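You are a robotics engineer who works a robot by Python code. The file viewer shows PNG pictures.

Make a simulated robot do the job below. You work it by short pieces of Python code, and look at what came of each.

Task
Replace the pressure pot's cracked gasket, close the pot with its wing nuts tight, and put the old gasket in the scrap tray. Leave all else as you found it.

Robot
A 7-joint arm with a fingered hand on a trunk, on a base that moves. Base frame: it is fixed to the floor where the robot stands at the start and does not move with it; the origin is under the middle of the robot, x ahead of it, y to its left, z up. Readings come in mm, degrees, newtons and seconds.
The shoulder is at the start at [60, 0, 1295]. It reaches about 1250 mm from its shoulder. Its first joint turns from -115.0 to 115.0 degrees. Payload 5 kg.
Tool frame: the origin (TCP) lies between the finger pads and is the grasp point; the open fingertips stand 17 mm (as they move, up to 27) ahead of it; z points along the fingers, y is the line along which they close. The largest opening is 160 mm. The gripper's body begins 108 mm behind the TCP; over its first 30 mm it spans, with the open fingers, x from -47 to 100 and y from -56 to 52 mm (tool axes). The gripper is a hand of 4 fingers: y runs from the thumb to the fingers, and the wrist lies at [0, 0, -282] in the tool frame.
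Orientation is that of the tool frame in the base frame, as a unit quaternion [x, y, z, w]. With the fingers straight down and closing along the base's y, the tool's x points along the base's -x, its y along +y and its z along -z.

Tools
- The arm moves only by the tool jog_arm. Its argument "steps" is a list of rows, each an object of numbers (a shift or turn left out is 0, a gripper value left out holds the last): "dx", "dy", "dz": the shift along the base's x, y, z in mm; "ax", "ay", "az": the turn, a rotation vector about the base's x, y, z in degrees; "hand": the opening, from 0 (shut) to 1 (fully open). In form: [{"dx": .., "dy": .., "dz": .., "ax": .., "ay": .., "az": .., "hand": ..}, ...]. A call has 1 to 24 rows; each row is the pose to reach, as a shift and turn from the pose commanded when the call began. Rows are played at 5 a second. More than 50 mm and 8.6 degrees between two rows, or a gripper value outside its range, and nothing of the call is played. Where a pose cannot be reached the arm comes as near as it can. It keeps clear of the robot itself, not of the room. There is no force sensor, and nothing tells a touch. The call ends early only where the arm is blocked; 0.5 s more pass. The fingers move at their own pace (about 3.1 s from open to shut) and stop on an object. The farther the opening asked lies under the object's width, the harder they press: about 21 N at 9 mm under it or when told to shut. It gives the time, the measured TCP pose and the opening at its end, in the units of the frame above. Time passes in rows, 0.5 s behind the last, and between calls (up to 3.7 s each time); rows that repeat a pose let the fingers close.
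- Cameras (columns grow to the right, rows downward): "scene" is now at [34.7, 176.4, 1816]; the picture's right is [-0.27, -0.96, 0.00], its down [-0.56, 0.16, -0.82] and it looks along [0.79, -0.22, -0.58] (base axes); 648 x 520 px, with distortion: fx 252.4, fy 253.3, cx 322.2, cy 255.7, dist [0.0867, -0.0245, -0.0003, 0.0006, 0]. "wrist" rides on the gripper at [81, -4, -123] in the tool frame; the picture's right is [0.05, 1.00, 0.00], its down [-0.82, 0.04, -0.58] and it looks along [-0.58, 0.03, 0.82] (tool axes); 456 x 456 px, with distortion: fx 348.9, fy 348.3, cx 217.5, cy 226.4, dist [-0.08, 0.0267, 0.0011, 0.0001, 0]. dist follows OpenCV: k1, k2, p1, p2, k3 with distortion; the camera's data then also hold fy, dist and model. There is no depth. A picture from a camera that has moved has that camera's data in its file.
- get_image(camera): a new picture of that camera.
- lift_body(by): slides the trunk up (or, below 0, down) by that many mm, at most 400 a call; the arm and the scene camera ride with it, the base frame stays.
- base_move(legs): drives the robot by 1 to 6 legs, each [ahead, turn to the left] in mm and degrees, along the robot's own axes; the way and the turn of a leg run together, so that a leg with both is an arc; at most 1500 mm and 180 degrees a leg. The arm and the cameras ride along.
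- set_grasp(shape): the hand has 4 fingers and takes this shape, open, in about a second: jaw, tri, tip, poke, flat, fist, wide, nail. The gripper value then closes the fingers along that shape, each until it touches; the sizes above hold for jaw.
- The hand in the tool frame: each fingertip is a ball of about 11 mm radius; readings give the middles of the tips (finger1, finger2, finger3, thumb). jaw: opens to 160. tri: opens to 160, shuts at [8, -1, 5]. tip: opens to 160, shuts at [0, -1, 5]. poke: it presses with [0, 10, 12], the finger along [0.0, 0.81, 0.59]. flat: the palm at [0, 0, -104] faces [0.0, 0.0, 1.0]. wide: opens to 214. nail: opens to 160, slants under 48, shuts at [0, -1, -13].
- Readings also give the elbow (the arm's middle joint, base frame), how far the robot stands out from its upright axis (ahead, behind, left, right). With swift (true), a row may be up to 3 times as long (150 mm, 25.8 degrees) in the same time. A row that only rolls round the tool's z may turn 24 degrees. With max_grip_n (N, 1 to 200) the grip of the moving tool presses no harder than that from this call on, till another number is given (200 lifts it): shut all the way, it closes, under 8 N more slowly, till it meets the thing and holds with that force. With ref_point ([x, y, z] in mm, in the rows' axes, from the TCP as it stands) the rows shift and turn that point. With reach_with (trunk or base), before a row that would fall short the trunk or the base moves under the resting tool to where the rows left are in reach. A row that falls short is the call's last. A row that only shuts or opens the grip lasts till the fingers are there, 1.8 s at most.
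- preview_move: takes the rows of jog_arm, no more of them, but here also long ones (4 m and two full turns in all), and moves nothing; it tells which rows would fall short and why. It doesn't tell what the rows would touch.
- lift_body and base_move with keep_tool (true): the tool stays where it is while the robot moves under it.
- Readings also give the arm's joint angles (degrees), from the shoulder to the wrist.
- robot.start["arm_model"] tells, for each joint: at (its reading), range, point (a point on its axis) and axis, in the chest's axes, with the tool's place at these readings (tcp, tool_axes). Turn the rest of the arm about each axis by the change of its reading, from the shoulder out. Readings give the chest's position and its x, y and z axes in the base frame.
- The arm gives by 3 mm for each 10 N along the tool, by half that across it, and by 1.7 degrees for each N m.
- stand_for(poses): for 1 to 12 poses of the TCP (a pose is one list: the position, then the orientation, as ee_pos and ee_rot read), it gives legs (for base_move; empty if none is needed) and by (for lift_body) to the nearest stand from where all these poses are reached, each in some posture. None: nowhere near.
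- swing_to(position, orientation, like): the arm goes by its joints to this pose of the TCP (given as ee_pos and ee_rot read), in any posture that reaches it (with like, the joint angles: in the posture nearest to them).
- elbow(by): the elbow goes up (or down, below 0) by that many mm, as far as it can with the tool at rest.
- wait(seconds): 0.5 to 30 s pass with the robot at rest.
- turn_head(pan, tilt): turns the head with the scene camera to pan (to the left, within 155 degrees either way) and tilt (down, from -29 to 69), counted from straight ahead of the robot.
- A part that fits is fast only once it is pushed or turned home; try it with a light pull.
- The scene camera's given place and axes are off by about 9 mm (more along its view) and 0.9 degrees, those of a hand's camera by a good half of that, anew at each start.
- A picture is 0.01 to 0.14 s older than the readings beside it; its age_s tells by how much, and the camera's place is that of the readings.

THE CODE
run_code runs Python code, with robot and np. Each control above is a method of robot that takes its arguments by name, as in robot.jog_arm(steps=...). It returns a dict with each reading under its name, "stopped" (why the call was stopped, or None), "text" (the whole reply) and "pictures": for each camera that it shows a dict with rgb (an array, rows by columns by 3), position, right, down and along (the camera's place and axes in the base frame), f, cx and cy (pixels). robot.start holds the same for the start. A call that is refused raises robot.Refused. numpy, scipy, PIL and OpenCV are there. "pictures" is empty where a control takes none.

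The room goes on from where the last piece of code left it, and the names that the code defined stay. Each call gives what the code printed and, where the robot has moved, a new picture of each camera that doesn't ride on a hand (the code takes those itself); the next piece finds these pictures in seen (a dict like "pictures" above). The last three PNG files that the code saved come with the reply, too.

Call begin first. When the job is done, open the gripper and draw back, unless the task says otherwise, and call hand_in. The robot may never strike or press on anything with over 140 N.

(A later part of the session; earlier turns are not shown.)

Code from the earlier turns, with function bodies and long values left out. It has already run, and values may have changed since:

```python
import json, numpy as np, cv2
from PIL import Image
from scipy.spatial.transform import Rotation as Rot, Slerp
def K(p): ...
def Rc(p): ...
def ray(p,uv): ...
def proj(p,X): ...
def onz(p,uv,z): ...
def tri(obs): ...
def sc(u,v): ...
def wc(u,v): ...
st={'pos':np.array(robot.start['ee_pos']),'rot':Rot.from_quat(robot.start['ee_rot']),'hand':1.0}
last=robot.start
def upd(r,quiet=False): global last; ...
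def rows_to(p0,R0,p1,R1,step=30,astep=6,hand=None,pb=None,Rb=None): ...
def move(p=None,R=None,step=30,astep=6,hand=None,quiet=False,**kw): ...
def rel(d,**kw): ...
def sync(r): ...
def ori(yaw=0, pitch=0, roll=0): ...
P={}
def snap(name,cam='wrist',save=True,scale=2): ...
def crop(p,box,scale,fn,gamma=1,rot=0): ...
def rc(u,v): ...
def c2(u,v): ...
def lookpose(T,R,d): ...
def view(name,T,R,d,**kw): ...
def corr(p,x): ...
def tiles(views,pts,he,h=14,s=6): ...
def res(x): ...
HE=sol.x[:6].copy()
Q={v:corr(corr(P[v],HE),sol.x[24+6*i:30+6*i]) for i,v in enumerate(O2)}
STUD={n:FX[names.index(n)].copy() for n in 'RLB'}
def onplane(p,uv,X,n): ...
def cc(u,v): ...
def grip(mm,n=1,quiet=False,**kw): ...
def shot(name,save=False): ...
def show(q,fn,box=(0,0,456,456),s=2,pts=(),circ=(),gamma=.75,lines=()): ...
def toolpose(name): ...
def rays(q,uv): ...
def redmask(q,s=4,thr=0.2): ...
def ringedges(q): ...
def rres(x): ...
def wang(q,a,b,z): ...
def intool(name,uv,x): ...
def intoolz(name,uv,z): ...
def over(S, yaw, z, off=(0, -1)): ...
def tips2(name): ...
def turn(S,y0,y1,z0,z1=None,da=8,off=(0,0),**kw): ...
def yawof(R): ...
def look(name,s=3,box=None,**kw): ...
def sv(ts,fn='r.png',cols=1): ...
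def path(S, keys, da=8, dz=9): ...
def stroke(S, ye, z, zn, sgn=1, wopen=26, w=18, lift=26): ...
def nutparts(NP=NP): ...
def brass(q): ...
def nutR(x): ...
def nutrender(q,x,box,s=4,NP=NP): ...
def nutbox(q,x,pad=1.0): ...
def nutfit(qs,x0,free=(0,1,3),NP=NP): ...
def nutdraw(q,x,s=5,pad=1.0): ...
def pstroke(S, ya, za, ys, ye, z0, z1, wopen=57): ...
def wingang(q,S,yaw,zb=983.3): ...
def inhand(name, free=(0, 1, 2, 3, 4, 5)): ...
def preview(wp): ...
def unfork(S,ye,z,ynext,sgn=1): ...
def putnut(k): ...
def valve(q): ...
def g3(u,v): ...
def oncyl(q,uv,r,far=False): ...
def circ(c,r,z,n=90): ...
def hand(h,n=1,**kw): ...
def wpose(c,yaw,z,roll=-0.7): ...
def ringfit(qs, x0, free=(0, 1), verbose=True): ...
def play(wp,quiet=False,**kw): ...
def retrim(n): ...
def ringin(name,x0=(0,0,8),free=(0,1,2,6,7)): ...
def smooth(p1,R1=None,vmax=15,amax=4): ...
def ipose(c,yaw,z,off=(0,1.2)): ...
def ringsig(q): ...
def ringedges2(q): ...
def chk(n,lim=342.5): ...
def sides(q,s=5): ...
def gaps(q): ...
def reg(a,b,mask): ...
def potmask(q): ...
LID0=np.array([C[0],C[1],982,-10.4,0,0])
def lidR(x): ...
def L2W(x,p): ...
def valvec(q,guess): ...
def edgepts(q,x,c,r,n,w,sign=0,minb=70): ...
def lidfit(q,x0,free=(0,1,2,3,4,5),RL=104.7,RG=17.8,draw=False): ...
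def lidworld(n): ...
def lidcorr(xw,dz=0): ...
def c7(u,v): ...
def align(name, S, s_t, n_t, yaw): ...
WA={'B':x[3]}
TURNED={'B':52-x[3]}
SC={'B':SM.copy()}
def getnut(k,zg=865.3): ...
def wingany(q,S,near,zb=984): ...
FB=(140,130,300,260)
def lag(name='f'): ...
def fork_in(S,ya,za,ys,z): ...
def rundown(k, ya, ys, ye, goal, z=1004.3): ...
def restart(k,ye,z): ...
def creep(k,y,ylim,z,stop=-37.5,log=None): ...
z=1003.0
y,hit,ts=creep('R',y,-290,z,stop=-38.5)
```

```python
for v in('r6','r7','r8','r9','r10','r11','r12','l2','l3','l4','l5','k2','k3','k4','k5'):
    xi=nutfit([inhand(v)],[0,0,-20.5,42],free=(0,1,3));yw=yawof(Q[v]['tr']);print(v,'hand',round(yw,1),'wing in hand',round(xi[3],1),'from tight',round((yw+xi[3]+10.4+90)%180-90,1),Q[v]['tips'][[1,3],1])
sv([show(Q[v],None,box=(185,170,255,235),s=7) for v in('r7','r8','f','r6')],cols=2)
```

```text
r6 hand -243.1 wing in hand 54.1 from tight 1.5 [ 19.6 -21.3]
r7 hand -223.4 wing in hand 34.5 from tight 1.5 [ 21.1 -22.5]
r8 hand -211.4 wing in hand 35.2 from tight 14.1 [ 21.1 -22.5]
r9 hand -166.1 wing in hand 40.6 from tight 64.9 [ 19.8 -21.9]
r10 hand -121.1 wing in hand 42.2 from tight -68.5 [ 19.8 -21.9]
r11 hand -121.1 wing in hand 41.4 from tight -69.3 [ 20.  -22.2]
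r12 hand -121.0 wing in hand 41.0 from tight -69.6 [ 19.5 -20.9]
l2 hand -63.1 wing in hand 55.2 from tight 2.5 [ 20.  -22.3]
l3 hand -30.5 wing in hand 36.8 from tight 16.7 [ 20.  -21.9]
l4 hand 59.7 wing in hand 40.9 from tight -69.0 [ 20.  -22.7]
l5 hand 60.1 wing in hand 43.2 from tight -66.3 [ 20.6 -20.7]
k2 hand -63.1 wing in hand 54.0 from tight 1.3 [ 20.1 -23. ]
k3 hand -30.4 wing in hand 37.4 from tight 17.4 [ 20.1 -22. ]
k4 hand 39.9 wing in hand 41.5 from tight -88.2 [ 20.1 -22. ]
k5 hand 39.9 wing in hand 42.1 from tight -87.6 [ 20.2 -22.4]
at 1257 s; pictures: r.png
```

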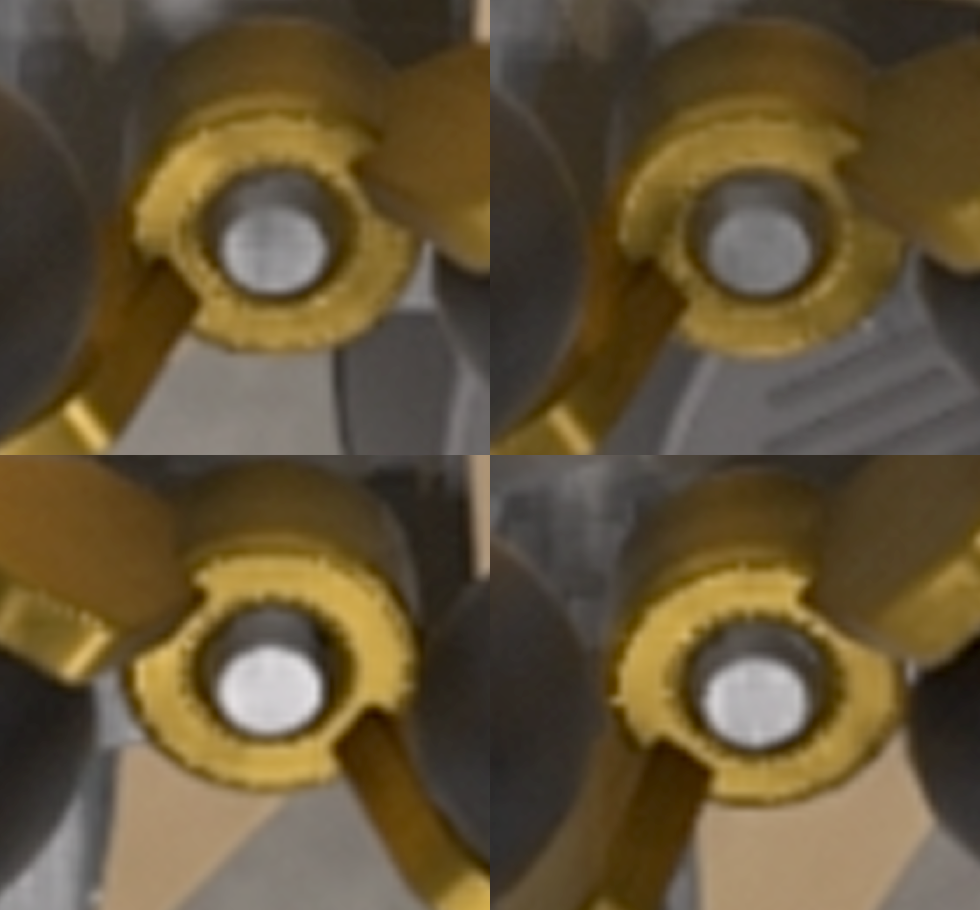

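```python
def creep2(k,y,ylim,z,stop=-33.5,d0=8):
    S=SC[k];ts=[]
    while y>ylim+.1:
        d=min(y-ylim,d0)
        turn(S,y,y-d,z,da=3,quiet=True);y-=d;TURNED[k]+=d;xi,t=lag();ts.append(t)
        ym=yawof(Q['f']['tr']);dy=(ym-y+180)%360-180
        print(k,'yaw',round(y,1),'wind',round(dy,2),'hand total',round(TURNED[k]),'wing in hand',round(xi[3],1),'wing abs',round(y+dy+xi[3],1),Q['f']['tips'][[1,3],1],flush=True)
        if xi[3]>stop: return y,True,ts
    return y,False,ts
y,hit,ts=creep2('R',y,-300,z)
sv(ts[-6:],cols=3);print(y,hit)
```

```text
R yaw -238 wind 0.61 hand total 1238 wing in hand -37.6 wing abs -275.0 [ 19.7 -22.2]
R yaw -246 wind 0.59 hand total 1246 wing in hand -37.8 wing abs -283.3 [ 20.  -22.2]
R yaw -254 wind 0.42 hand total 1254 wing in hand -37.6 wing abs -291.1 [ 20.  -22.2]
R yaw -262 wind 0.76 hand total 1262 wing in hand -37.9 wing abs -299.1 [ 20.  -22.2]
R yaw -270 wind 0.65 hand total 1270 wing in hand -37.9 wing abs -307.2 [ 20.  -22.2]
R yaw -278 wind 0.46 hand total 1278 wing in hand -37.8 wing abs -315.3 [ 20.  -22.4]
R yaw -286 wind 3.09 hand total 1286 wing in hand -34.7 wing abs -317.6 [ 21.2 -22.6]
!! err 3.4 5.3 None
time: 1268.9
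ee_pos: [873.0, -87.4, 1004.1]
ee_rot: [-0.583, 0.813, 0.002, -0.004]
gripper_width: 18.1
shape: jaw
fingertips: [[30.1, 19.6, 5.9], [0.5, 24.6, 7.2], [-30.3, 19.3, 5.5], [-0.2, -22.6, 3.9]]
joint angles: [-39.3, 63.4, -65.5, 114.5, 72.1, 58.7, 134.5]
elbow: [669.0, 255.0, 1515.1]
joints allow a turn about the tool's z of: [30.0, -360.0]
trunk travel left (down, up): [-663.0, 327.0]
robot x, y, heading: [228.4, -3.8, -0.2]
stands out: [721.0, 310.0, 351.0, 350.0]
chest position: [229.7, -0.3, 1308.5]
chest axes: [[1.0, -0.0037, 0.0003], [0.0037, 1.0, -0.0005], [-0.0003, 0.0005, 1.0]]
head pan, tilt: [-15.8, 35.3]
R yaw -294 wind 5.2 hand total 1294 wing in hand -33.0 wing abs -321.8 [ 24.6 -22.6]
-294 True
at 1269 s; pictures: scene, r.png
```

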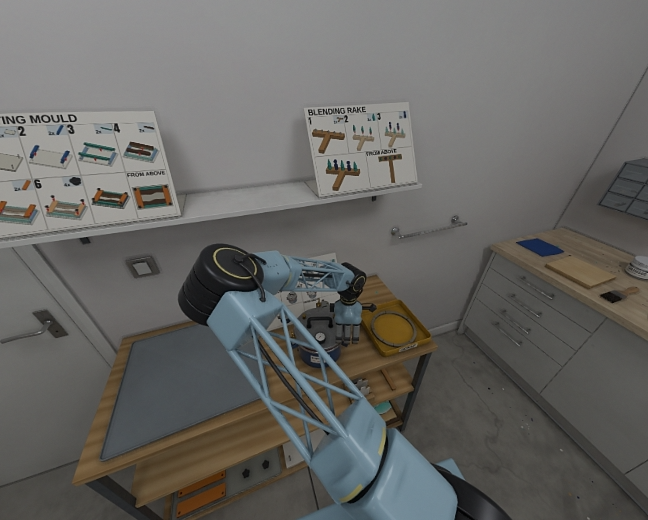

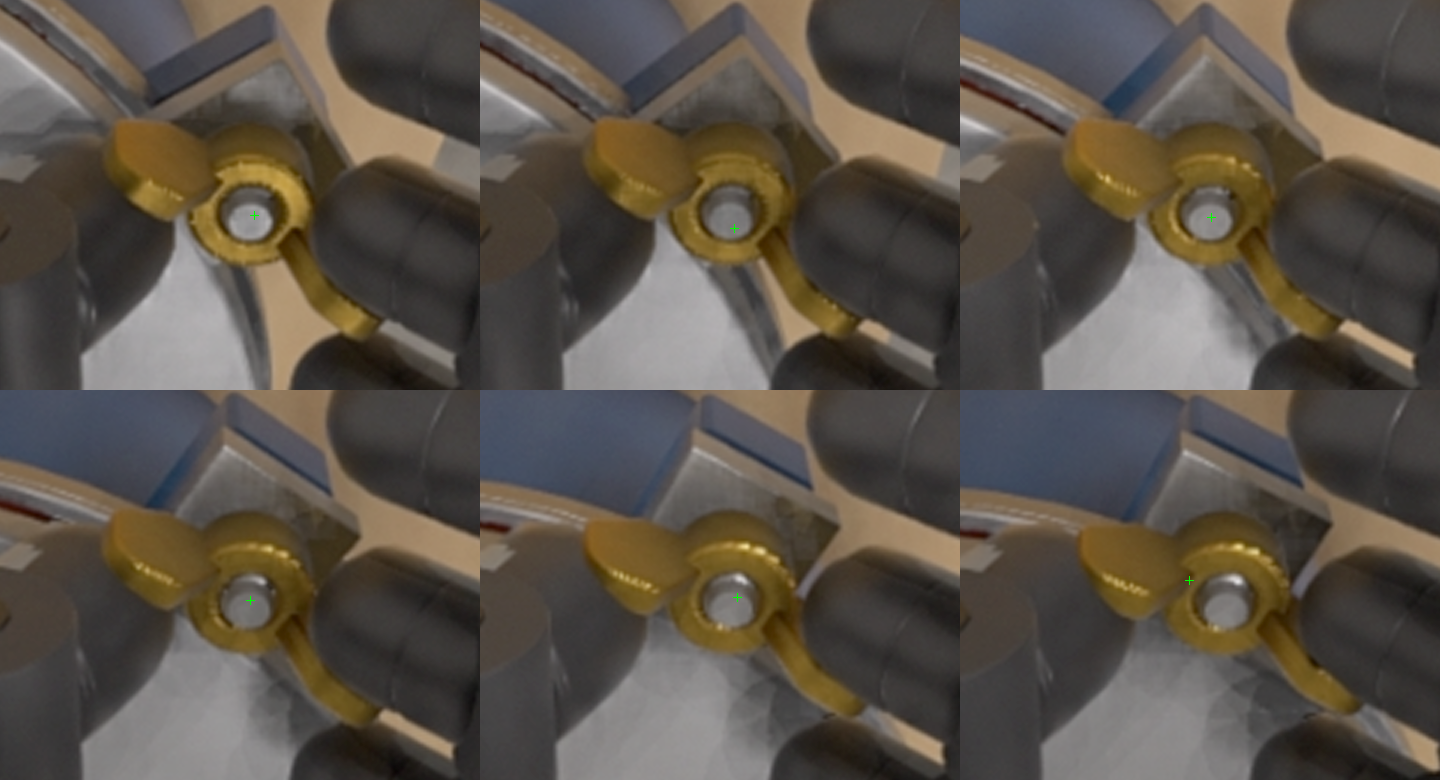

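```python
S=SC['R']
turn(S,-294,-270,z,da=4,quiet=True)
play(path(S,[(-270,z,None),(-262,z,28),(-262,z,None),(-262,1060,None),(-180,1075,60)]),quiet=True)
move(*over(S,-90,1090,(0,0)),quiet=True)
move(lookpose([940,0,1000],ori(-90,-20),260),ori(-90,-20),hand=1,quiet=True);q=shot('z1');x1=lidfit(q,LID0);print(x1,'before',lidfit(Q['j11'],LID0))
move(lookpose([940,0,1000],ori(0,-15),260),ori(0,-15),quiet=True);q=shot('z2');x2=lidfit(q,LID0);print(x2,'before',lidfit(Q['j12'],LID0))
sv([show(Q[v],None,s=1.5,pts=list(STUD.values())) for v in('z1','z2')],cols=2)
Image.fromarray(tiles(['z1','z2'],list(STUD.values()),HE,h=22,s=7)).save('t1.png')
```

```text
[953.28  -1.52 985.45 -15.08   1.78  -1.18] before [950.53  -0.86 983.59 -11.49   0.92  -0.27]
[953.21  -0.   984.99 -14.36   1.07  -0.86] before [947.88  -0.3  982.23 -10.67   0.15  -0.  ]
at 1285 s; pictures: scene, r.png, t1.png
```

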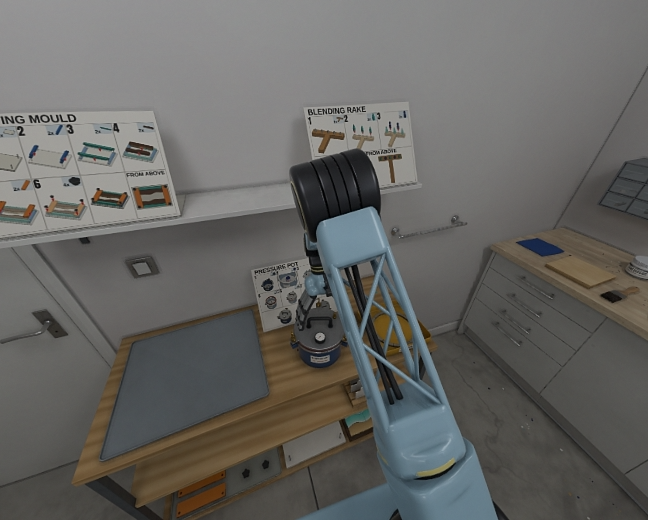

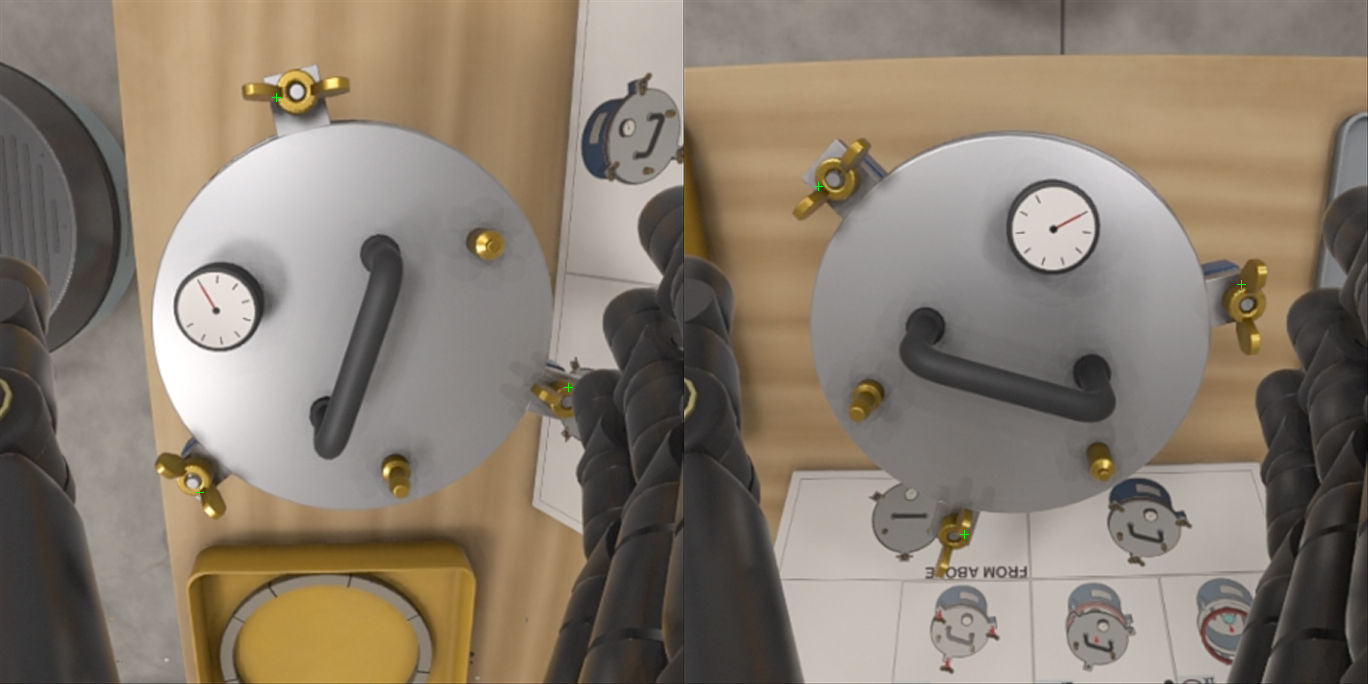

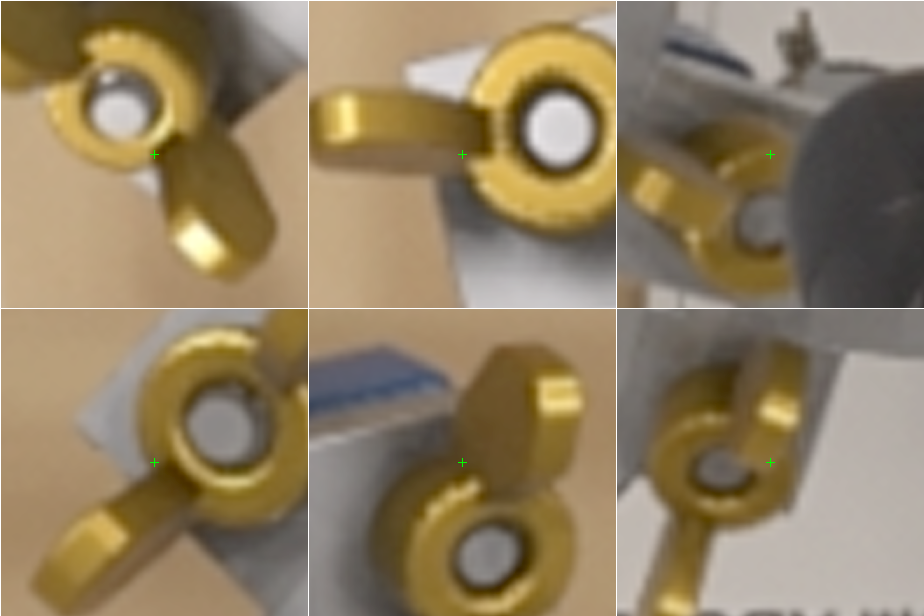

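```python
def restud(views,picks,h=22,s=7):
    old=dict(STUD);out={}
    for j,k in enumerate('RLB'):
        ob=[]
        for i,v in enumerate(views):
            if picks[i][j] is None: continue
            u=proj(corr(P[v],HE),old[k])[0]+((np.array(picks[i][j])%(2*h*s))-h*s)/s;ob.append(onz(Q[v],u,993.8))
        out[k]=np.mean(ob,0);print(k,ob)
    return out
N=restud(['z1','z2'],[[(120,113),(560,128),(768,228)],[(215,428),(490,555),(718,472)]])
def rigid(N):
    A=np.array([STUD0[k][:2] for k in 'RLB']);B=np.array([N[k][:2] for k in 'RLB']);a=A-A.mean(0);b=B-B.mean(0)
    th=np.arctan2((a[:,0]*b[:,1]-a[:,1]*b[:,0]).sum(),(a*b).sum());R=np.array([[np.cos(th),-np.sin(th)],[np.sin(th),np.cos(th)]])
    print('pot shift',B.mean(0)-A.mean(0),'turn',np.degrees(th));return {k:np.r_[R@a[i]+B.mean(0),994] for i,k in enumerate('RLB')}
STUD0=dict(STUD);DS={k:(SC[k]-STUD0[k])*[1,1,0] for k in 'RLB'};print(DS)
STUD.update(rigid(N));SC={k:STUD[k]+DS[k] for k in 'RLB'};print(STUD)
S=SC['R']
move(*over(S,-60,1085,(0,0)),hand=27/160,quiet=True)
play(path(S,[(-60,1085,None),(-195,1085,None),(-195,1036,None)]),quiet=True)
q=shot('z3');x=wingany(q,STUD['R'],-140,982.5);print(x);sv([cv2.resize(nutdraw(q,x),(640,640))])
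```

```text
R [array([869.81, -85.69, 993.8 ]), array([870.38, -84.65, 993.8 ])]
L [array([920.62, 115.27, 993.8 ]), array([921.28, 117.61, 993.8 ])]
B [array([1070.09,  -30.57,  993.8 ]), array([1070.59,  -28.14,  993.8 ])]
{'R': array([-0.11,  0.25,  0.  ]), 'L': array([-0.96, -0.2 ,  0.  ]), 'B': array([-1.33, -0.11,  0.  ])}
pot shift [2.56 0.62] turn -3.865534243493027
{'R': array([870.39, -84.72, 994.  ]), 'L': array([921.44, 115.47, 994.  ]), 'B': array([1069.56,  -28.83,  994.  ])}
[ 870.41  -85.33  982.5  -132.85    0.      0.  ]
at 1294 s; pictures: scene, r.png
```

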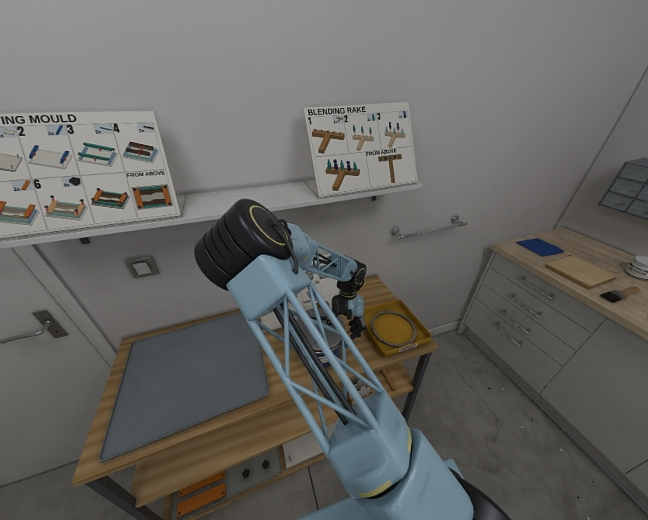

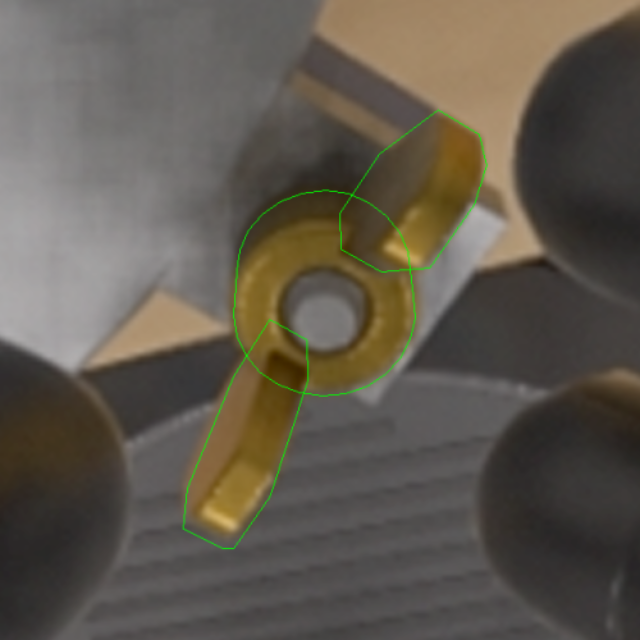

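```python
def lagp(sgn):
    q=shot('f');xi=nutfit([inhand('f')],[0,0,-20.5,40*sgn],free=(0,1,3));return xi,show(q,None,box=FB,s=3,pts=list(STUD.values()))
z=1003
play(path(S,[(-195,1036,None),(-190,1030,None),(-190,z,None),(-190,z,18),(-190,z,18)]),quiet=True)
y=-190;ts=[]
for y1 in(-175,-170,-165,-160,-150,-130,-112):
    turn(S,y,y1,z,da=3,quiet=True);y=y1;xi,t=lagp(1);ts.append(t);dy=(yawof(Q['f']['tr'])-y+180)%360-180
    print(y,'wind',round(dy,2),'in hand',round(xi[3],1),'abs',round(y+dy+xi[3],1))
    if dy<-2.5: break
sv(ts[-6:],cols=3)
```

```text
-175 wind -0.07 in hand 43.7 abs -131.4
-170 wind -0.24 in hand 41.1 abs -129.1
-165 wind -0.41 in hand 37.9 abs -127.5
-160 wind -0.3 in hand 36.2 abs -124.1
-150 wind -0.45 in hand 36.3 abs -114.2
-130 wind -0.56 in hand 36.5 abs -94.1
-112 wind -0.27 in hand 40.7 abs -71.6
at 1308 s; pictures: scene, r.png
```

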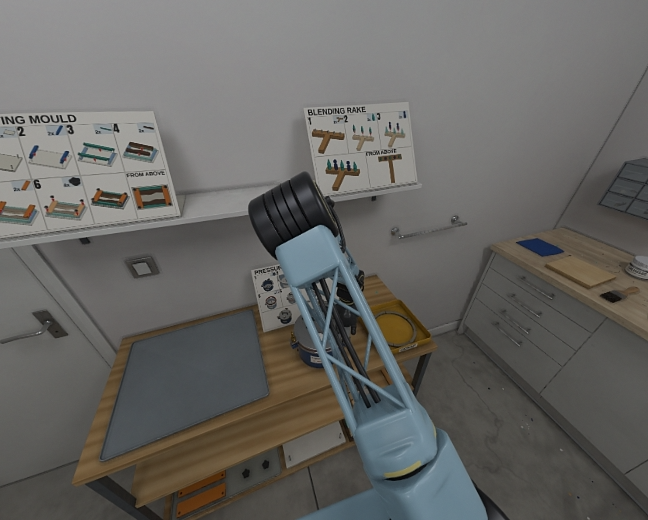

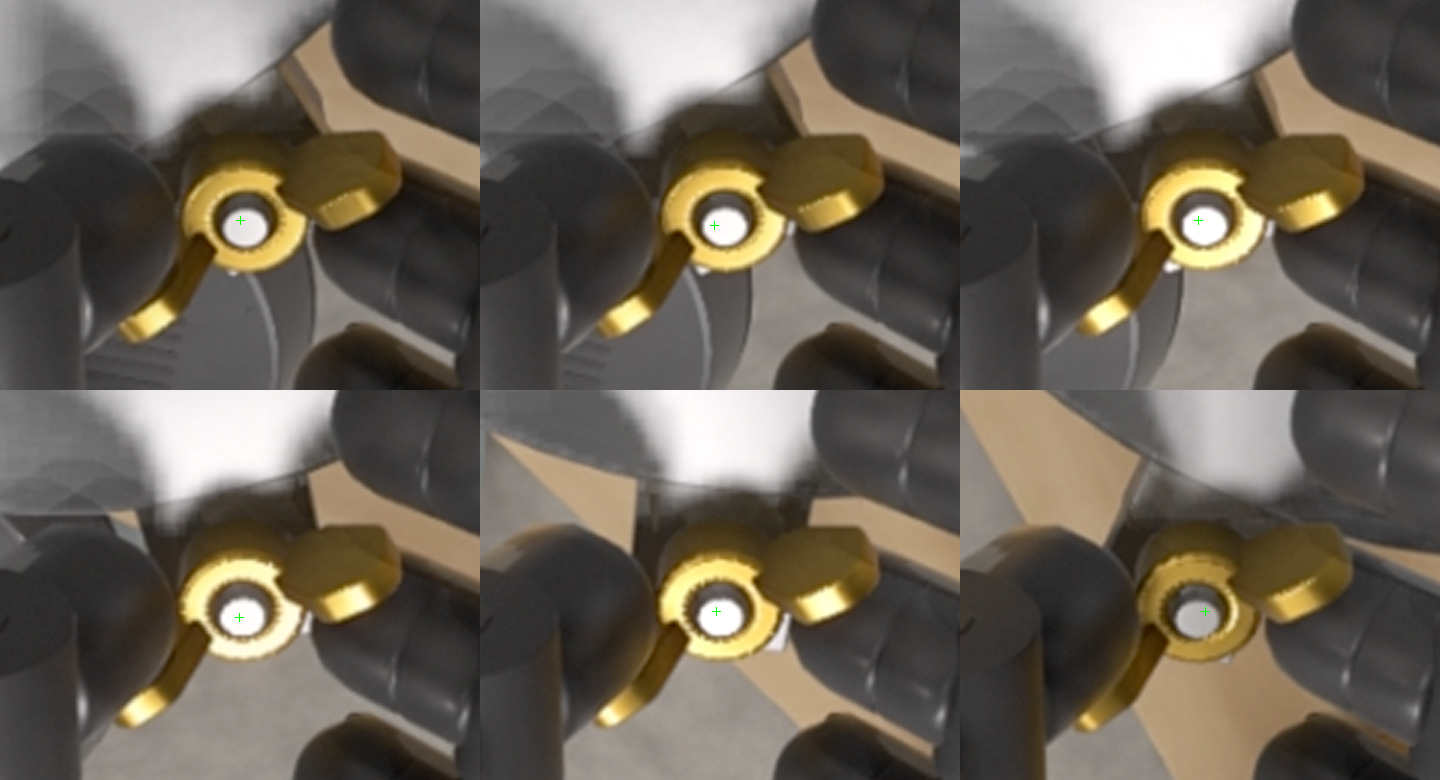

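```python
ye=-112
play(path(S,[(ye,z,None),(ye-16,z,26),(ye-16,z,None),(ye-16,z+27,None),(ye-198,z+27,None),(ye-198,z+27,None),(ye-198,z,None),(ye-198,z,18),(ye-198,z,18)]),quiet=True)
turn(S,ye-198,-163,z,da=6,quiet=True);xi,t=lagp(1);print(xi);WA['R']=-163+xi[3];TURNED['R']=1269-(WA['R']+180+132.9);print(WA['R'],TURNED['R'])
play(path(S,[(-163,z,None),(-179,z,28),(-179,z,None),(-179,1060,None),(-90,1090,60)]),quiet=True)
move(lookpose([940,0,1000],ori(-90,-20),260),ori(-90,-20),hand=1,quiet=True);q=shot('z4');x1=lidfit(q,[953,0,983,-14.5,0,0]);print(x1,'tilted',lidfit(Q['z1'],x1),'before',lidfit(Q['j11'],LID0))
move(lookpose([940,0,1000],ori(0,-15),260),ori(0,-15),quiet=True);q=shot('z5');x2=lidfit(q,[953,0,983,-14.5,0,0]);print(x2,'tilted',lidfit(Q['z2'],x2),'before',lidfit(Q['j12'],LID0))
sv([show(Q[v],None,s=1.5,pts=list(STUD.values())) for v in('z4','z5')],cols=2)
```

```text
[  1.95   0.82 -20.5   45.32   0.     0.  ]
-117.68426220615459 1073.7842622061546
[952.77  -0.23 982.99 -15.53   1.2   -0.41] tilted [953.28  -1.52 985.45 -15.08   1.78  -1.19] before [950.53  -0.86 983.59 -11.49   0.92  -0.27]
[952.47  -0.96 984.07 -14.64   0.23  -0.08] tilted [953.19  -0.06 984.99 -14.43   1.12  -0.86] before [947.88  -0.3  982.23 -10.67   0.15  -0.  ]
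at 1335 s; pictures: scene, r.png
```

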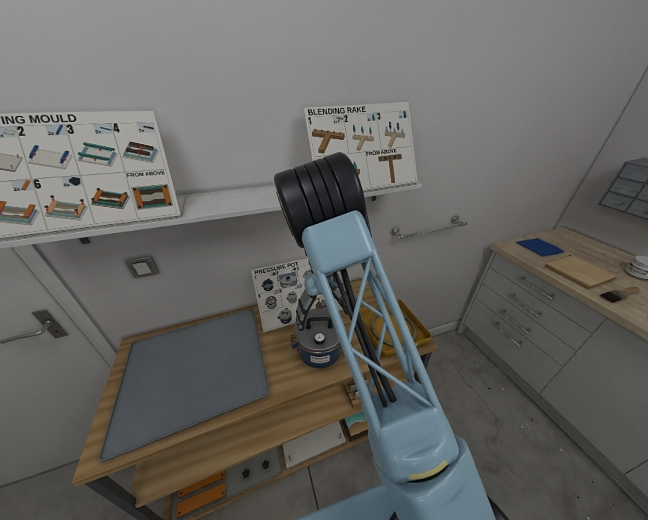

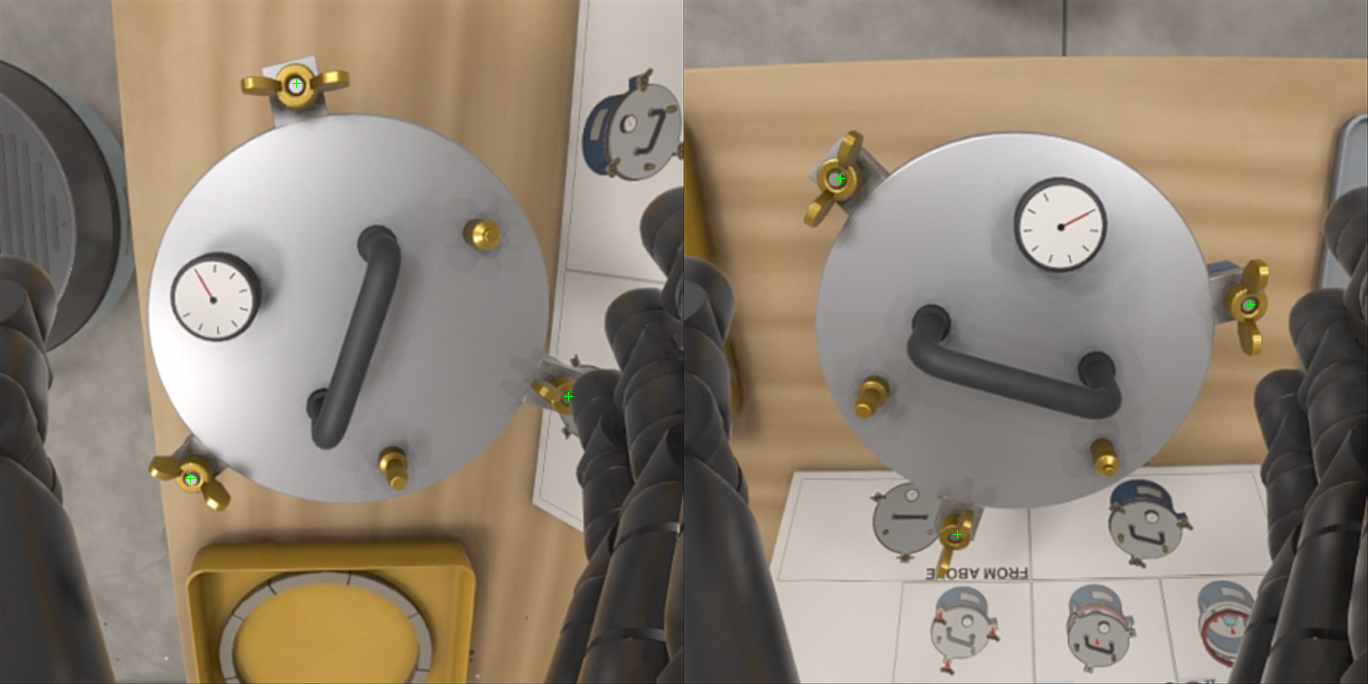

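```python
S=SC['L']
move(*over(S,-26,1085,(0,0)),hand=27/160,quiet=True)
move(*over(S,-26,1036,(0,0)),step=12,quiet=True)
q=shot('z6');x=wingany(q,STUD['L'],-83,984.5);print(x)
z,ts=rundown('L',-26,x[3]+57,-135,960)
y=restart('L',-135,z)
def creep3(k,y,total,z,d0=20,ylim=-1e9):
    S=SC[k];ts=[]
    while TURNED[k]<total-.5 and y>ylim+.1:
        d=min(total-TURNED[k],d0,y-ylim)
        turn(S,y,y-d,z,da=4,quiet=True);y-=d;TURNED[k]+=d;xi,t=lag();ts.append(t)
        dy=(yawof(Q['f']['tr'])-y+180)%360-180
        print(k,'yaw',round(y,1),'wind',round(dy,2),'hand total',round(TURNED[k]),'in hand',round(xi[3],1),'abs',round(y+dy+xi[3],1),flush=True)
        WA[k]=y+dy+xi[3]
        if dy>1.1 or xi[3]>-35: return y,True,ts
    return y,False,ts
y,hit,t2=creep3('L',y,1070,1003.2,d0=15);sv((ts+t2)[-6:],cols=3);print(y,hit)
```

```text
[921.09 115.38 984.5  -83.57   0.     0.  ]
L turned 230 [  3.44   0.4  -20.5  -46.04   0.     0.  ]
L turned 410 [  3.04   0.58 -20.5  -45.81   0.     0.  ]
L turned 590 [  2.27   0.25 -20.5  -44.1    0.     0.  ]
L turned 770 [  2.28   0.45 -20.5  -42.73   0.     0.  ]
L turned 950 [  1.74  -0.1  -20.5  -43.67   0.     0.  ]
L yaw 30 wind -0.09 hand total 965 in hand -40.7 abs -10.8
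L yaw 15 wind -0.07 hand total 980 in hand -41.5 abs -26.6
L yaw 0 wind 0.11 hand total 995 in hand -41.8 abs -41.7
L yaw -15 wind 0.07 hand total 1010 in hand -41.1 abs -56.1
L yaw -30 wind -0.02 hand total 1025 in hand -42.3 abs -72.3
L yaw -45 wind -0.18 hand total 1040 in hand -42.1 abs -87.3
L yaw -60 wind 0.16 hand total 1055 in hand -47.5 abs -107.4
L yaw -74.5 wind -0.08 hand total 1070 in hand -46.0 abs -120.6
-74.54981494871845 False
at 1433 s; pictures: scene, r.png
```

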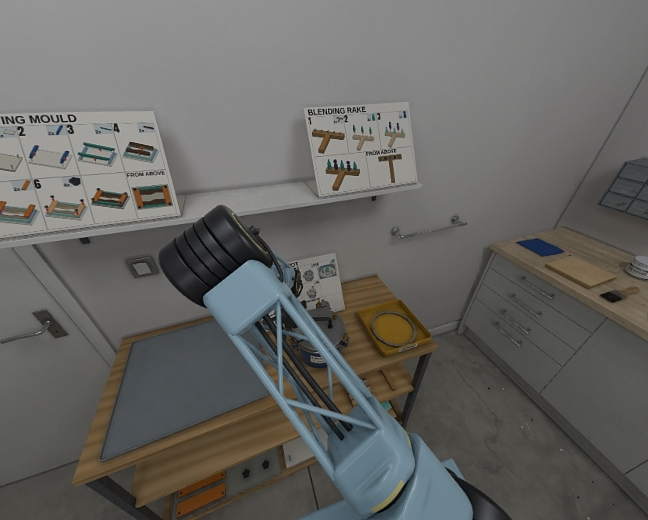

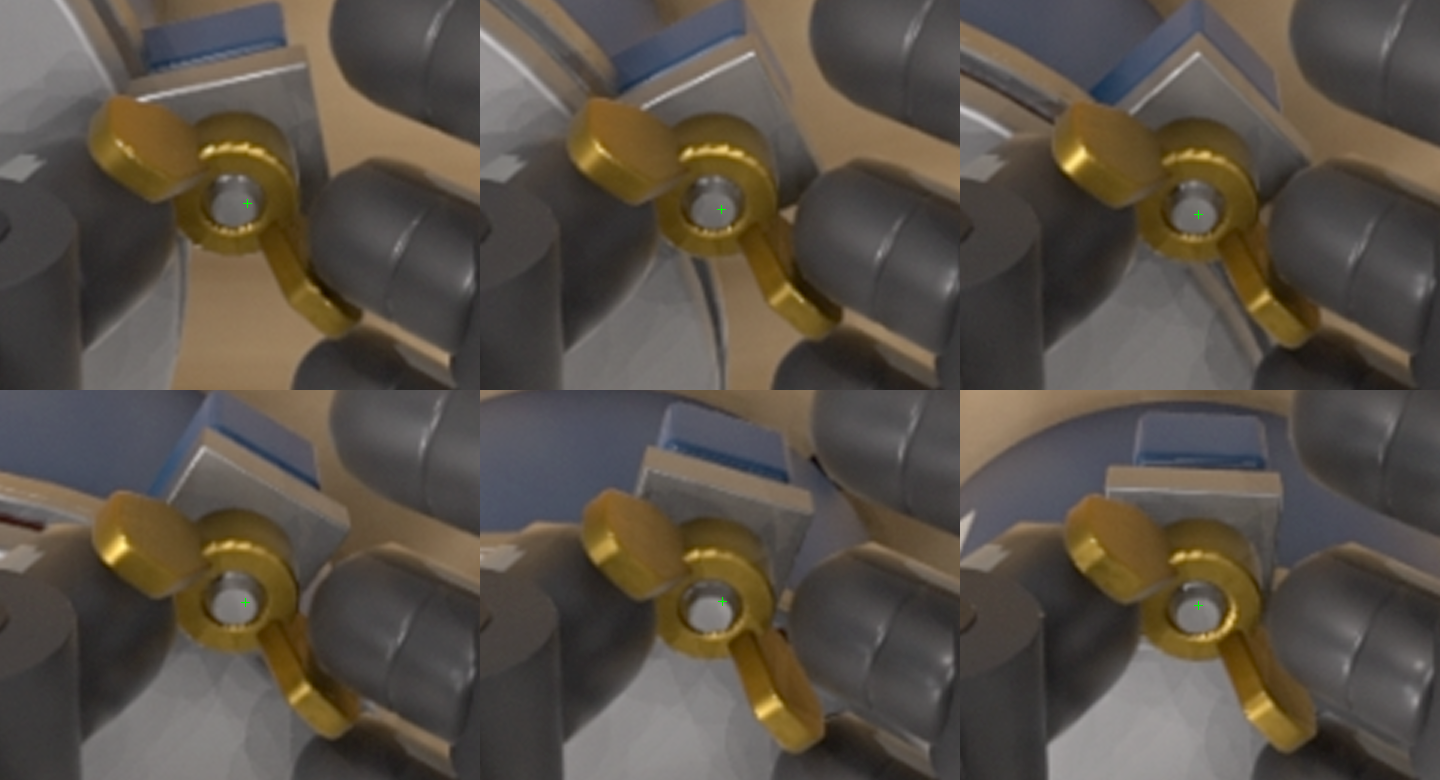

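```python
def fork_out(k,y,z,zt=1036):
    play(path(SC[k],[(y,z,None),(y+18,z,28),(y+18,z,None),(y+18,zt,None)]),quiet=True);return y+18
def centre(k,near):
    # hand stands above the nut: refine the commanded centre and read the wing angle
    q=shot('cz');x=wingany(q,STUD[k],near,983);yw=yawof(q['tr'])
    xi=nutfit([inhand('cz')],[0,0,983.3-st['pos'][2],x[3]-yw],free=(0,1,3))
    d=Rot.from_euler('z',yw,degrees=True).apply([xi[0]-.5,xi[1]-.6,0]);print(k,'wing',round(x[3],1),'world',x[:2],'centre fix',d[:2]);return x[3],d
y=fork_out('L',y,1003.2);w,d=centre('L',WA['L']);WA['L']=w;SC['L']=SC['L']+np.array([-1.3,-1.2,0])
move(*over(SC['L'],y,1058,(0,0)),step=10,quiet=True)
move([960,190,1058],ori(-55),step=20,quiet=True)
move([1055,150,1055],ori(-55),step=20,quiet=True)
move(*over(SC['B'],-55,1050,(0,0)),step=20,quiet=True)
move(*over(SC['B'],-55,1036,(0,0)),step=10,quiet=True)
w,d=centre('B',-111);SC['B']=SC['B']+d*.7
z,ts=rundown('B',-55,w+57,-150,960)
y=restart('B',-150,z)
y,hit,t2=creep3('B',y,1070,1003.2,d0=15);sv((ts+t2)[-6:],cols=3);print(y,hit)
```

```text
L wing -121.4 world [920.82 114.98] centre fix [-2.11 -1.44]
B wing -114.1 world [1069.09  -30.6 ] centre fix [-1.47 -1.11]
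B turned 236 [  1.15   0.91 -20.5  -40.38   0.     0.  ]
B turned 416 [  1.29   0.66 -20.5  -40.85   0.     0.  ]
B turned 596 [  1.31   0.72 -20.5  -40.47   0.     0.  ]
B turned 776 [  0.75   1.06 -20.5  -41.03   0.     0.  ]
B turned 956 [  0.59   0.26 -20.5  -41.14   0.     0.  ]
B yaw 15 wind 0.29 hand total 971 in hand -41.0 abs -25.7
B yaw 0 wind 0.11 hand total 986 in hand -41.9 abs -41.8
B yaw -15 wind -0.06 hand total 1001 in hand -40.5 abs -55.6
B yaw -30 wind 0.09 hand total 1016 in hand -41.5 abs -71.4
B yaw -45 wind -0.03 hand total 1031 in hand -42.3 abs -87.4
B yaw -60 wind 0.25 hand total 1046 in hand -42.1 abs -101.8
B yaw -75 wind -0.05 hand total 1061 in hand -42.1 abs -117.1
B yaw -84.4 wind 0.07 hand total 1070 in hand -42.0 abs -126.3
-84.39151729774471 False
at 1536 s; pictures: scene, r.png
```

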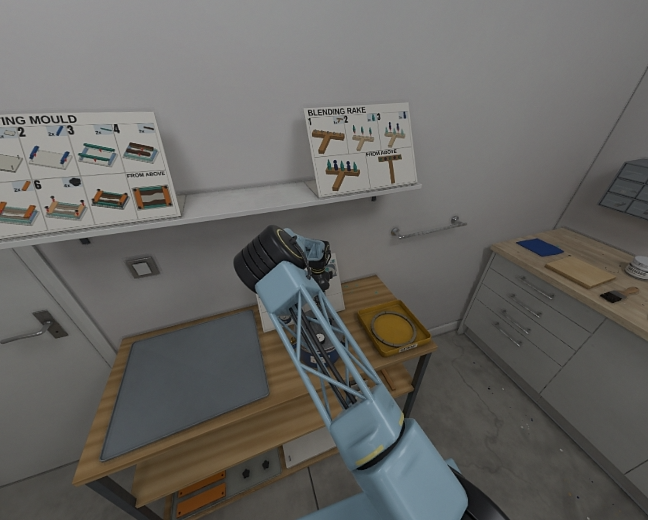

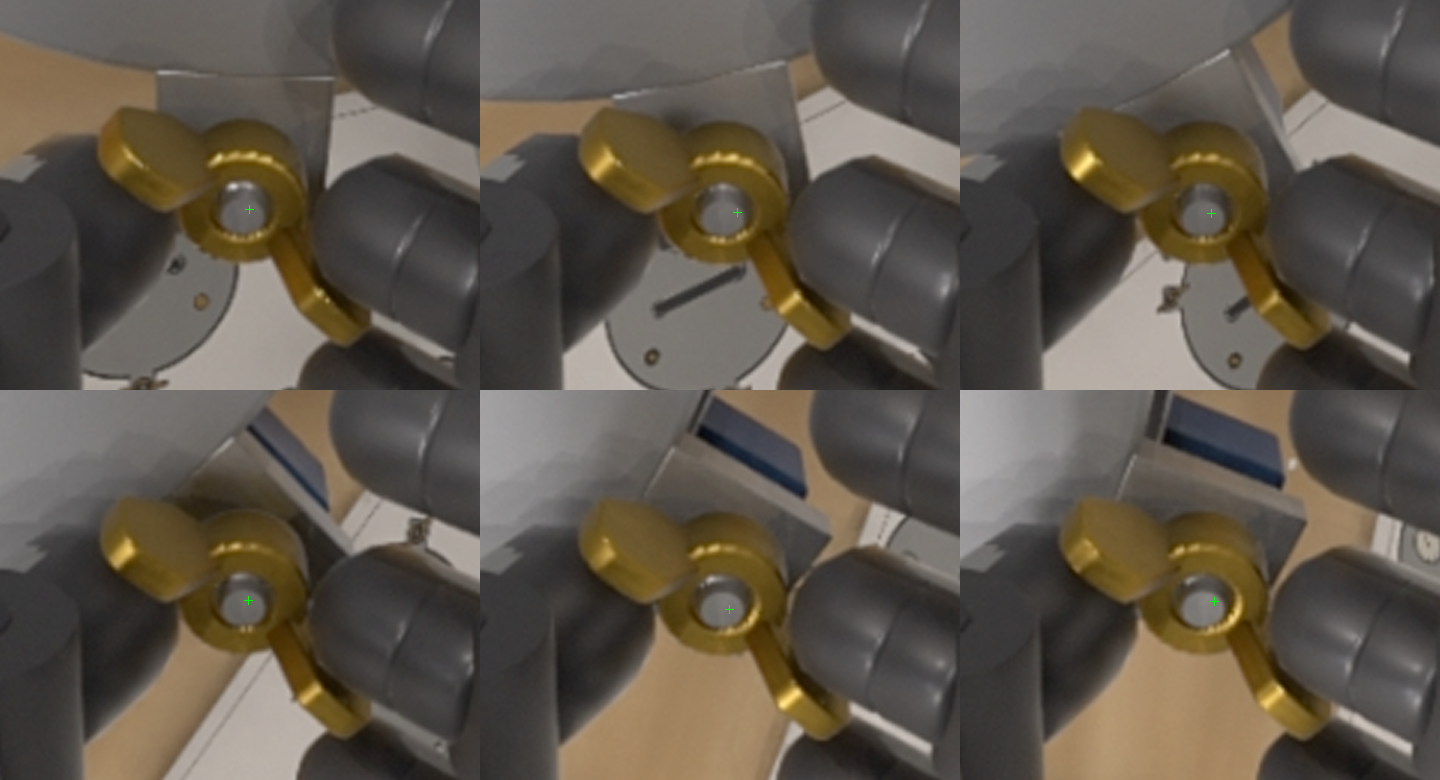

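```python
z=1003
y,hit,tb=creep3('B',y,1150,z,d0=8);print(hit)
def goto(k,kfrom,y,ys):
    # from above nut kfrom (yaw y) to above nut k (yaw ys), over the handle
    move(*over(SC[kfrom],y,1064,(0,0)),step=10,quiet=True)
    n=max(int(np.ceil(abs(ys-y)/7)),12)
    play([over(SC[kfrom]+(SC[k]-SC[kfrom])*i/n,y+(ys-y)*i/n,1064,(0,0))+(27/160,) for i in range(1,n+1)],quiet=True)
    move(*over(SC[k],ys,1036,(0,0)),step=10,quiet=True)
RANGE={'R':(-300,-105),'L':(-140,62),'B':(-200,50)}
def startyaw(k,w):
    ys=w+57;hi=RANGE[k][1]
    while ys>hi: ys-=180
    while ys+180<=hi: ys+=180
    return ys
def visit(k,kfrom,y,total,d0):
    y=fork_out(kfrom,y,z);ys=startyaw(k,WA[k]);goto(k,kfrom,y,ys)
    w,d=centre(k,ys-57);SC[k]=SC[k]+d*.5
    S=SC[k];play(path(S,[(ys,1036,None),(w+57,1030,None),(w+57,z,None),(w+57,z,18),(w+57,z,18),(w+43,z,None)],da=4),quiet=True)
    y=w+43;TURNED[k]-=3
    y,hit,ts=creep3(k,y,total,z,d0,RANGE[k][0])
    if not hit and TURNED[k]<total-1:
        y=restart(k,y,z);y,hit,ts=creep3(k,y,total,z,d0,RANGE[k][0])
    return y,hit,ts
y,hit,tr_=visit('R','B',y,1150,8);print(hit)
y,hit,tl=visit('L','R',y,1150,8);print(hit)
sv([tb[-1],tr_[-1],tl[-1]],cols=3)
```

```text
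B yaw -92.4 wind 0.12 hand total 1078 in hand -41.6 abs -133.9
B yaw -100.4 wind 0.0 hand total 1086 in hand -41.4 abs -141.8
B yaw -108.4 wind -0.0 hand total 1094 in hand -41.1 abs -149.5
B yaw -116.4 wind -0.01 hand total 1102 in hand -41.1 abs -157.5
B yaw -124.4 wind -0.17 hand total 1110 in hand -40.7 abs -165.3
B yaw -132.4 wind 0.04 hand total 1118 in hand -39.9 abs -172.3
B yaw -140.4 wind 0.01 hand total 1126 in hand -39.8 abs -180.2
B yaw -148.4 wind -0.03 hand total 1134 in hand -39.7 abs -188.2
B yaw -156.4 wind -0.07 hand total 1142 in hand -40.9 abs -197.4
B yaw -164.4 wind -0.21 hand total 1150 in hand -39.7 abs -204.3
False
R wing -301.6 world [869.14 -85.57] centre fix [-1.88 -0.19]
R yaw -266.6 wind 0.04 hand total 1079 in hand -40.4 abs -306.9
R yaw -274.6 wind -0.06 hand total 1087 in hand -40.5 abs -315.2
R yaw -282.6 wind 0.06 hand total 1095 in hand -40.8 abs -323.3
R yaw -290.6 wind 0.03 hand total 1103 in hand -40.6 abs -331.1
R yaw -298.6 wind 0.15 hand total 1111 in hand -40.4 abs -338.8
R yaw -300.0 wind 0.26 hand total 1112 in hand -40.1 abs -339.9
R yaw -128.0 wind 0.1 hand total 1120 in hand -38.9 abs -166.8
R yaw -136.0 wind 0.41 hand total 1128 in hand -39.1 abs -174.7
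R yaw -144.0 wind 0.36 hand total 1136 in hand -38.7 abs -182.3
R yaw -152.0 wind 0.13 hand total 1144 in hand -38.7 abs -190.5
R yaw -157.8 wind 0.26 hand total 1150 in hand -39.1 abs -196.6
False
L wing -121.2 world [922.32 115.05] centre fix [-0.08  1.3 ]
L yaw -86.2 wind 0.03 hand total 1075 in hand -40.9 abs -127.1
L yaw -94.2 wind 0.09 hand total 1083 in hand -40.7 abs -134.8
L yaw -102.2 wind 0.04 hand total 1091 in hand -41.8 abs -143.9
L yaw -110.2 wind -0.14 hand total 1099 in hand -41.2 abs -151.6
L yaw -118.2 wind -0.03 hand total 1107 in hand -41.0 abs -159.2
L yaw -126.2 wind 0.22 hand total 1115 in hand -39.7 abs -165.7
L yaw -134.2 wind 0.38 hand total 1123 in hand -38.9 abs -172.7
L yaw -140.0 wind 0.39 hand total 1129 in hand -38.2 abs -177.8
L yaw 32.0 wind 0.16 hand total 1137 in hand -38.6 abs -6.5
L yaw 24.0 wind 0.01 hand total 1145 in hand -38.8 abs -14.8
L yaw 18.8 wind 0.22 hand total 1150 in hand -38.6 abs -19.6
False
at 1618 s; pictures: scene, r.png
```

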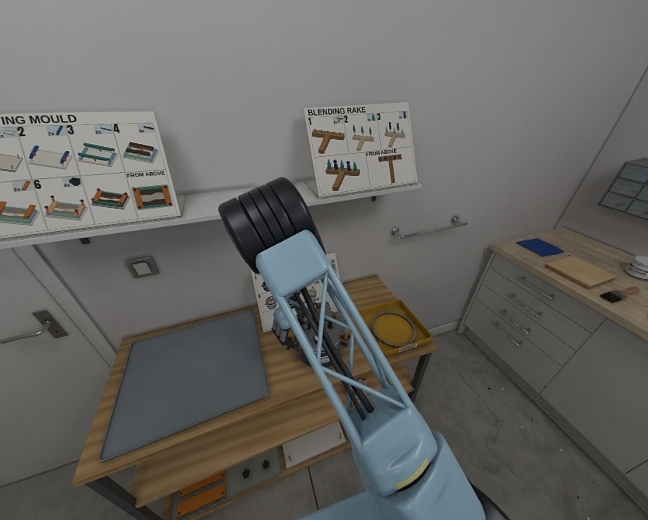

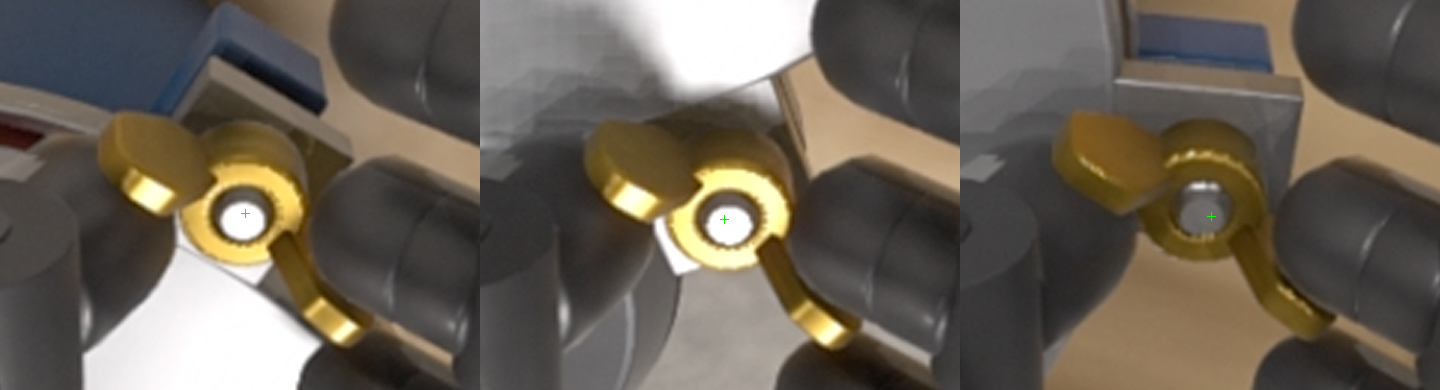

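```python
y,hit,tl=creep3('L',y,1220,z,6,RANGE['L'][0]);print(hit)
y,hit,tb=visit('B','L',y,1220,6);print(hit)
y,hit,tr_=visit('R','B',y,1220,6);print(hit)
sv([tl[-1],tb[-1],tr_[-1]],cols=3)
```

```text
L yaw 12.8 wind 0.08 hand total 1156 in hand -38.8 abs -26.0
L yaw 6.8 wind 0.1 hand total 1162 in hand -38.7 abs -31.8
L yaw 0.8 wind 0.59 hand total 1168 in hand -38.9 abs -37.5
L yaw -5.2 wind 0.29 hand total 1174 in hand -38.5 abs -43.5
L yaw -11.2 wind 0.55 hand total 1180 in hand -38.8 abs -49.5
L yaw -17.2 wind 0.42 hand total 1186 in hand -38.5 abs -55.3
L yaw -23.2 wind 0.38 hand total 1192 in hand -38.3 abs -61.2
L yaw -29.2 wind 0.4 hand total 1198 in hand -37.6 abs -66.4
L yaw -35.2 wind 0.56 hand total 1204 in hand -37.1 abs -71.8
L yaw -41.2 wind 0.47 hand total 1210 in hand -36.5 abs -77.3
L yaw -47.2 wind 0.81 hand total 1216 in hand -35.9 abs -82.3
L yaw -51.2 wind 0.55 hand total 1220 in hand -35.8 abs -86.5
False
B wing -22.2 world [1068.73  -28.76] centre fix [-1.64 -1.65]
B yaw 14.8 wind 0.18 hand total 1153 in hand -39.6 abs -24.7
B yaw 8.8 wind 0.41 hand total 1159 in hand -39.4 abs -30.2
B yaw 2.8 wind 0.32 hand total 1165 in hand -39.3 abs -36.2
B yaw -3.2 wind 0.48 hand total 1171 in hand -39.7 abs -42.5
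B yaw -9.2 wind 0.28 hand total 1177 in hand -39.2 abs -48.2
B yaw -15.2 wind 0.41 hand total 1183 in hand -38.8 abs -53.7
B yaw -21.2 wind 0.5 hand total 1189 in hand -39.1 abs -59.8
B yaw -27.2 wind 0.41 hand total 1195 in hand -38.4 abs -65.2
B yaw -33.2 wind 0.6 hand total 1201 in hand -38.6 abs -71.3
B yaw -39.2 wind 0.44 hand total 1207 in hand -38.7 abs -77.5
B yaw -45.2 wind 0.46 hand total 1213 in hand -37.8 abs -82.5
B yaw -51.2 wind 0.66 hand total 1219 in hand -38.0 abs -88.6
B yaw -52.2 wind 0.79 hand total 1220 in hand -38.0 abs -89.4
False
R wing -193.9 world [870.58 -85.92] centre fix [-0.2  -1.47]
R yaw -156.9 wind 0.33 hand total 1153 in hand -38.7 abs -195.2
R yaw -162.9 wind 0.15 hand total 1159 in hand -38.5 abs -201.2
R yaw -168.9 wind 0.38 hand total 1165 in hand -38.5 abs -207.0
R yaw -174.9 wind 0.4 hand total 1171 in hand -38.0 abs -212.4
R yaw -180.9 wind 0.33 hand total 1177 in hand -38.0 abs -218.6
R yaw -186.9 wind 0.36 hand total 1183 in hand -38.3 abs -224.9
R yaw -192.9 wind 0.38 hand total 1189 in hand -37.8 abs -230.3
R yaw -198.9 wind 0.48 hand total 1195 in hand -37.7 abs -236.1
R yaw -204.9 wind 0.66 hand total 1201 in hand -38.2 abs -242.5
R yaw -210.9 wind 0.88 hand total 1207 in hand -37.9 abs -247.9
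R yaw -216.9 wind 0.54 hand total 1213 in hand -37.2 abs -253.6
R yaw -222.9 wind 0.59 hand total 1219 in hand -37.7 abs -260.0
R yaw -223.9 wind 0.98 hand total 1220 in hand -37.8 abs -260.8
False
at 1689 s; pictures: scene, r.png
```

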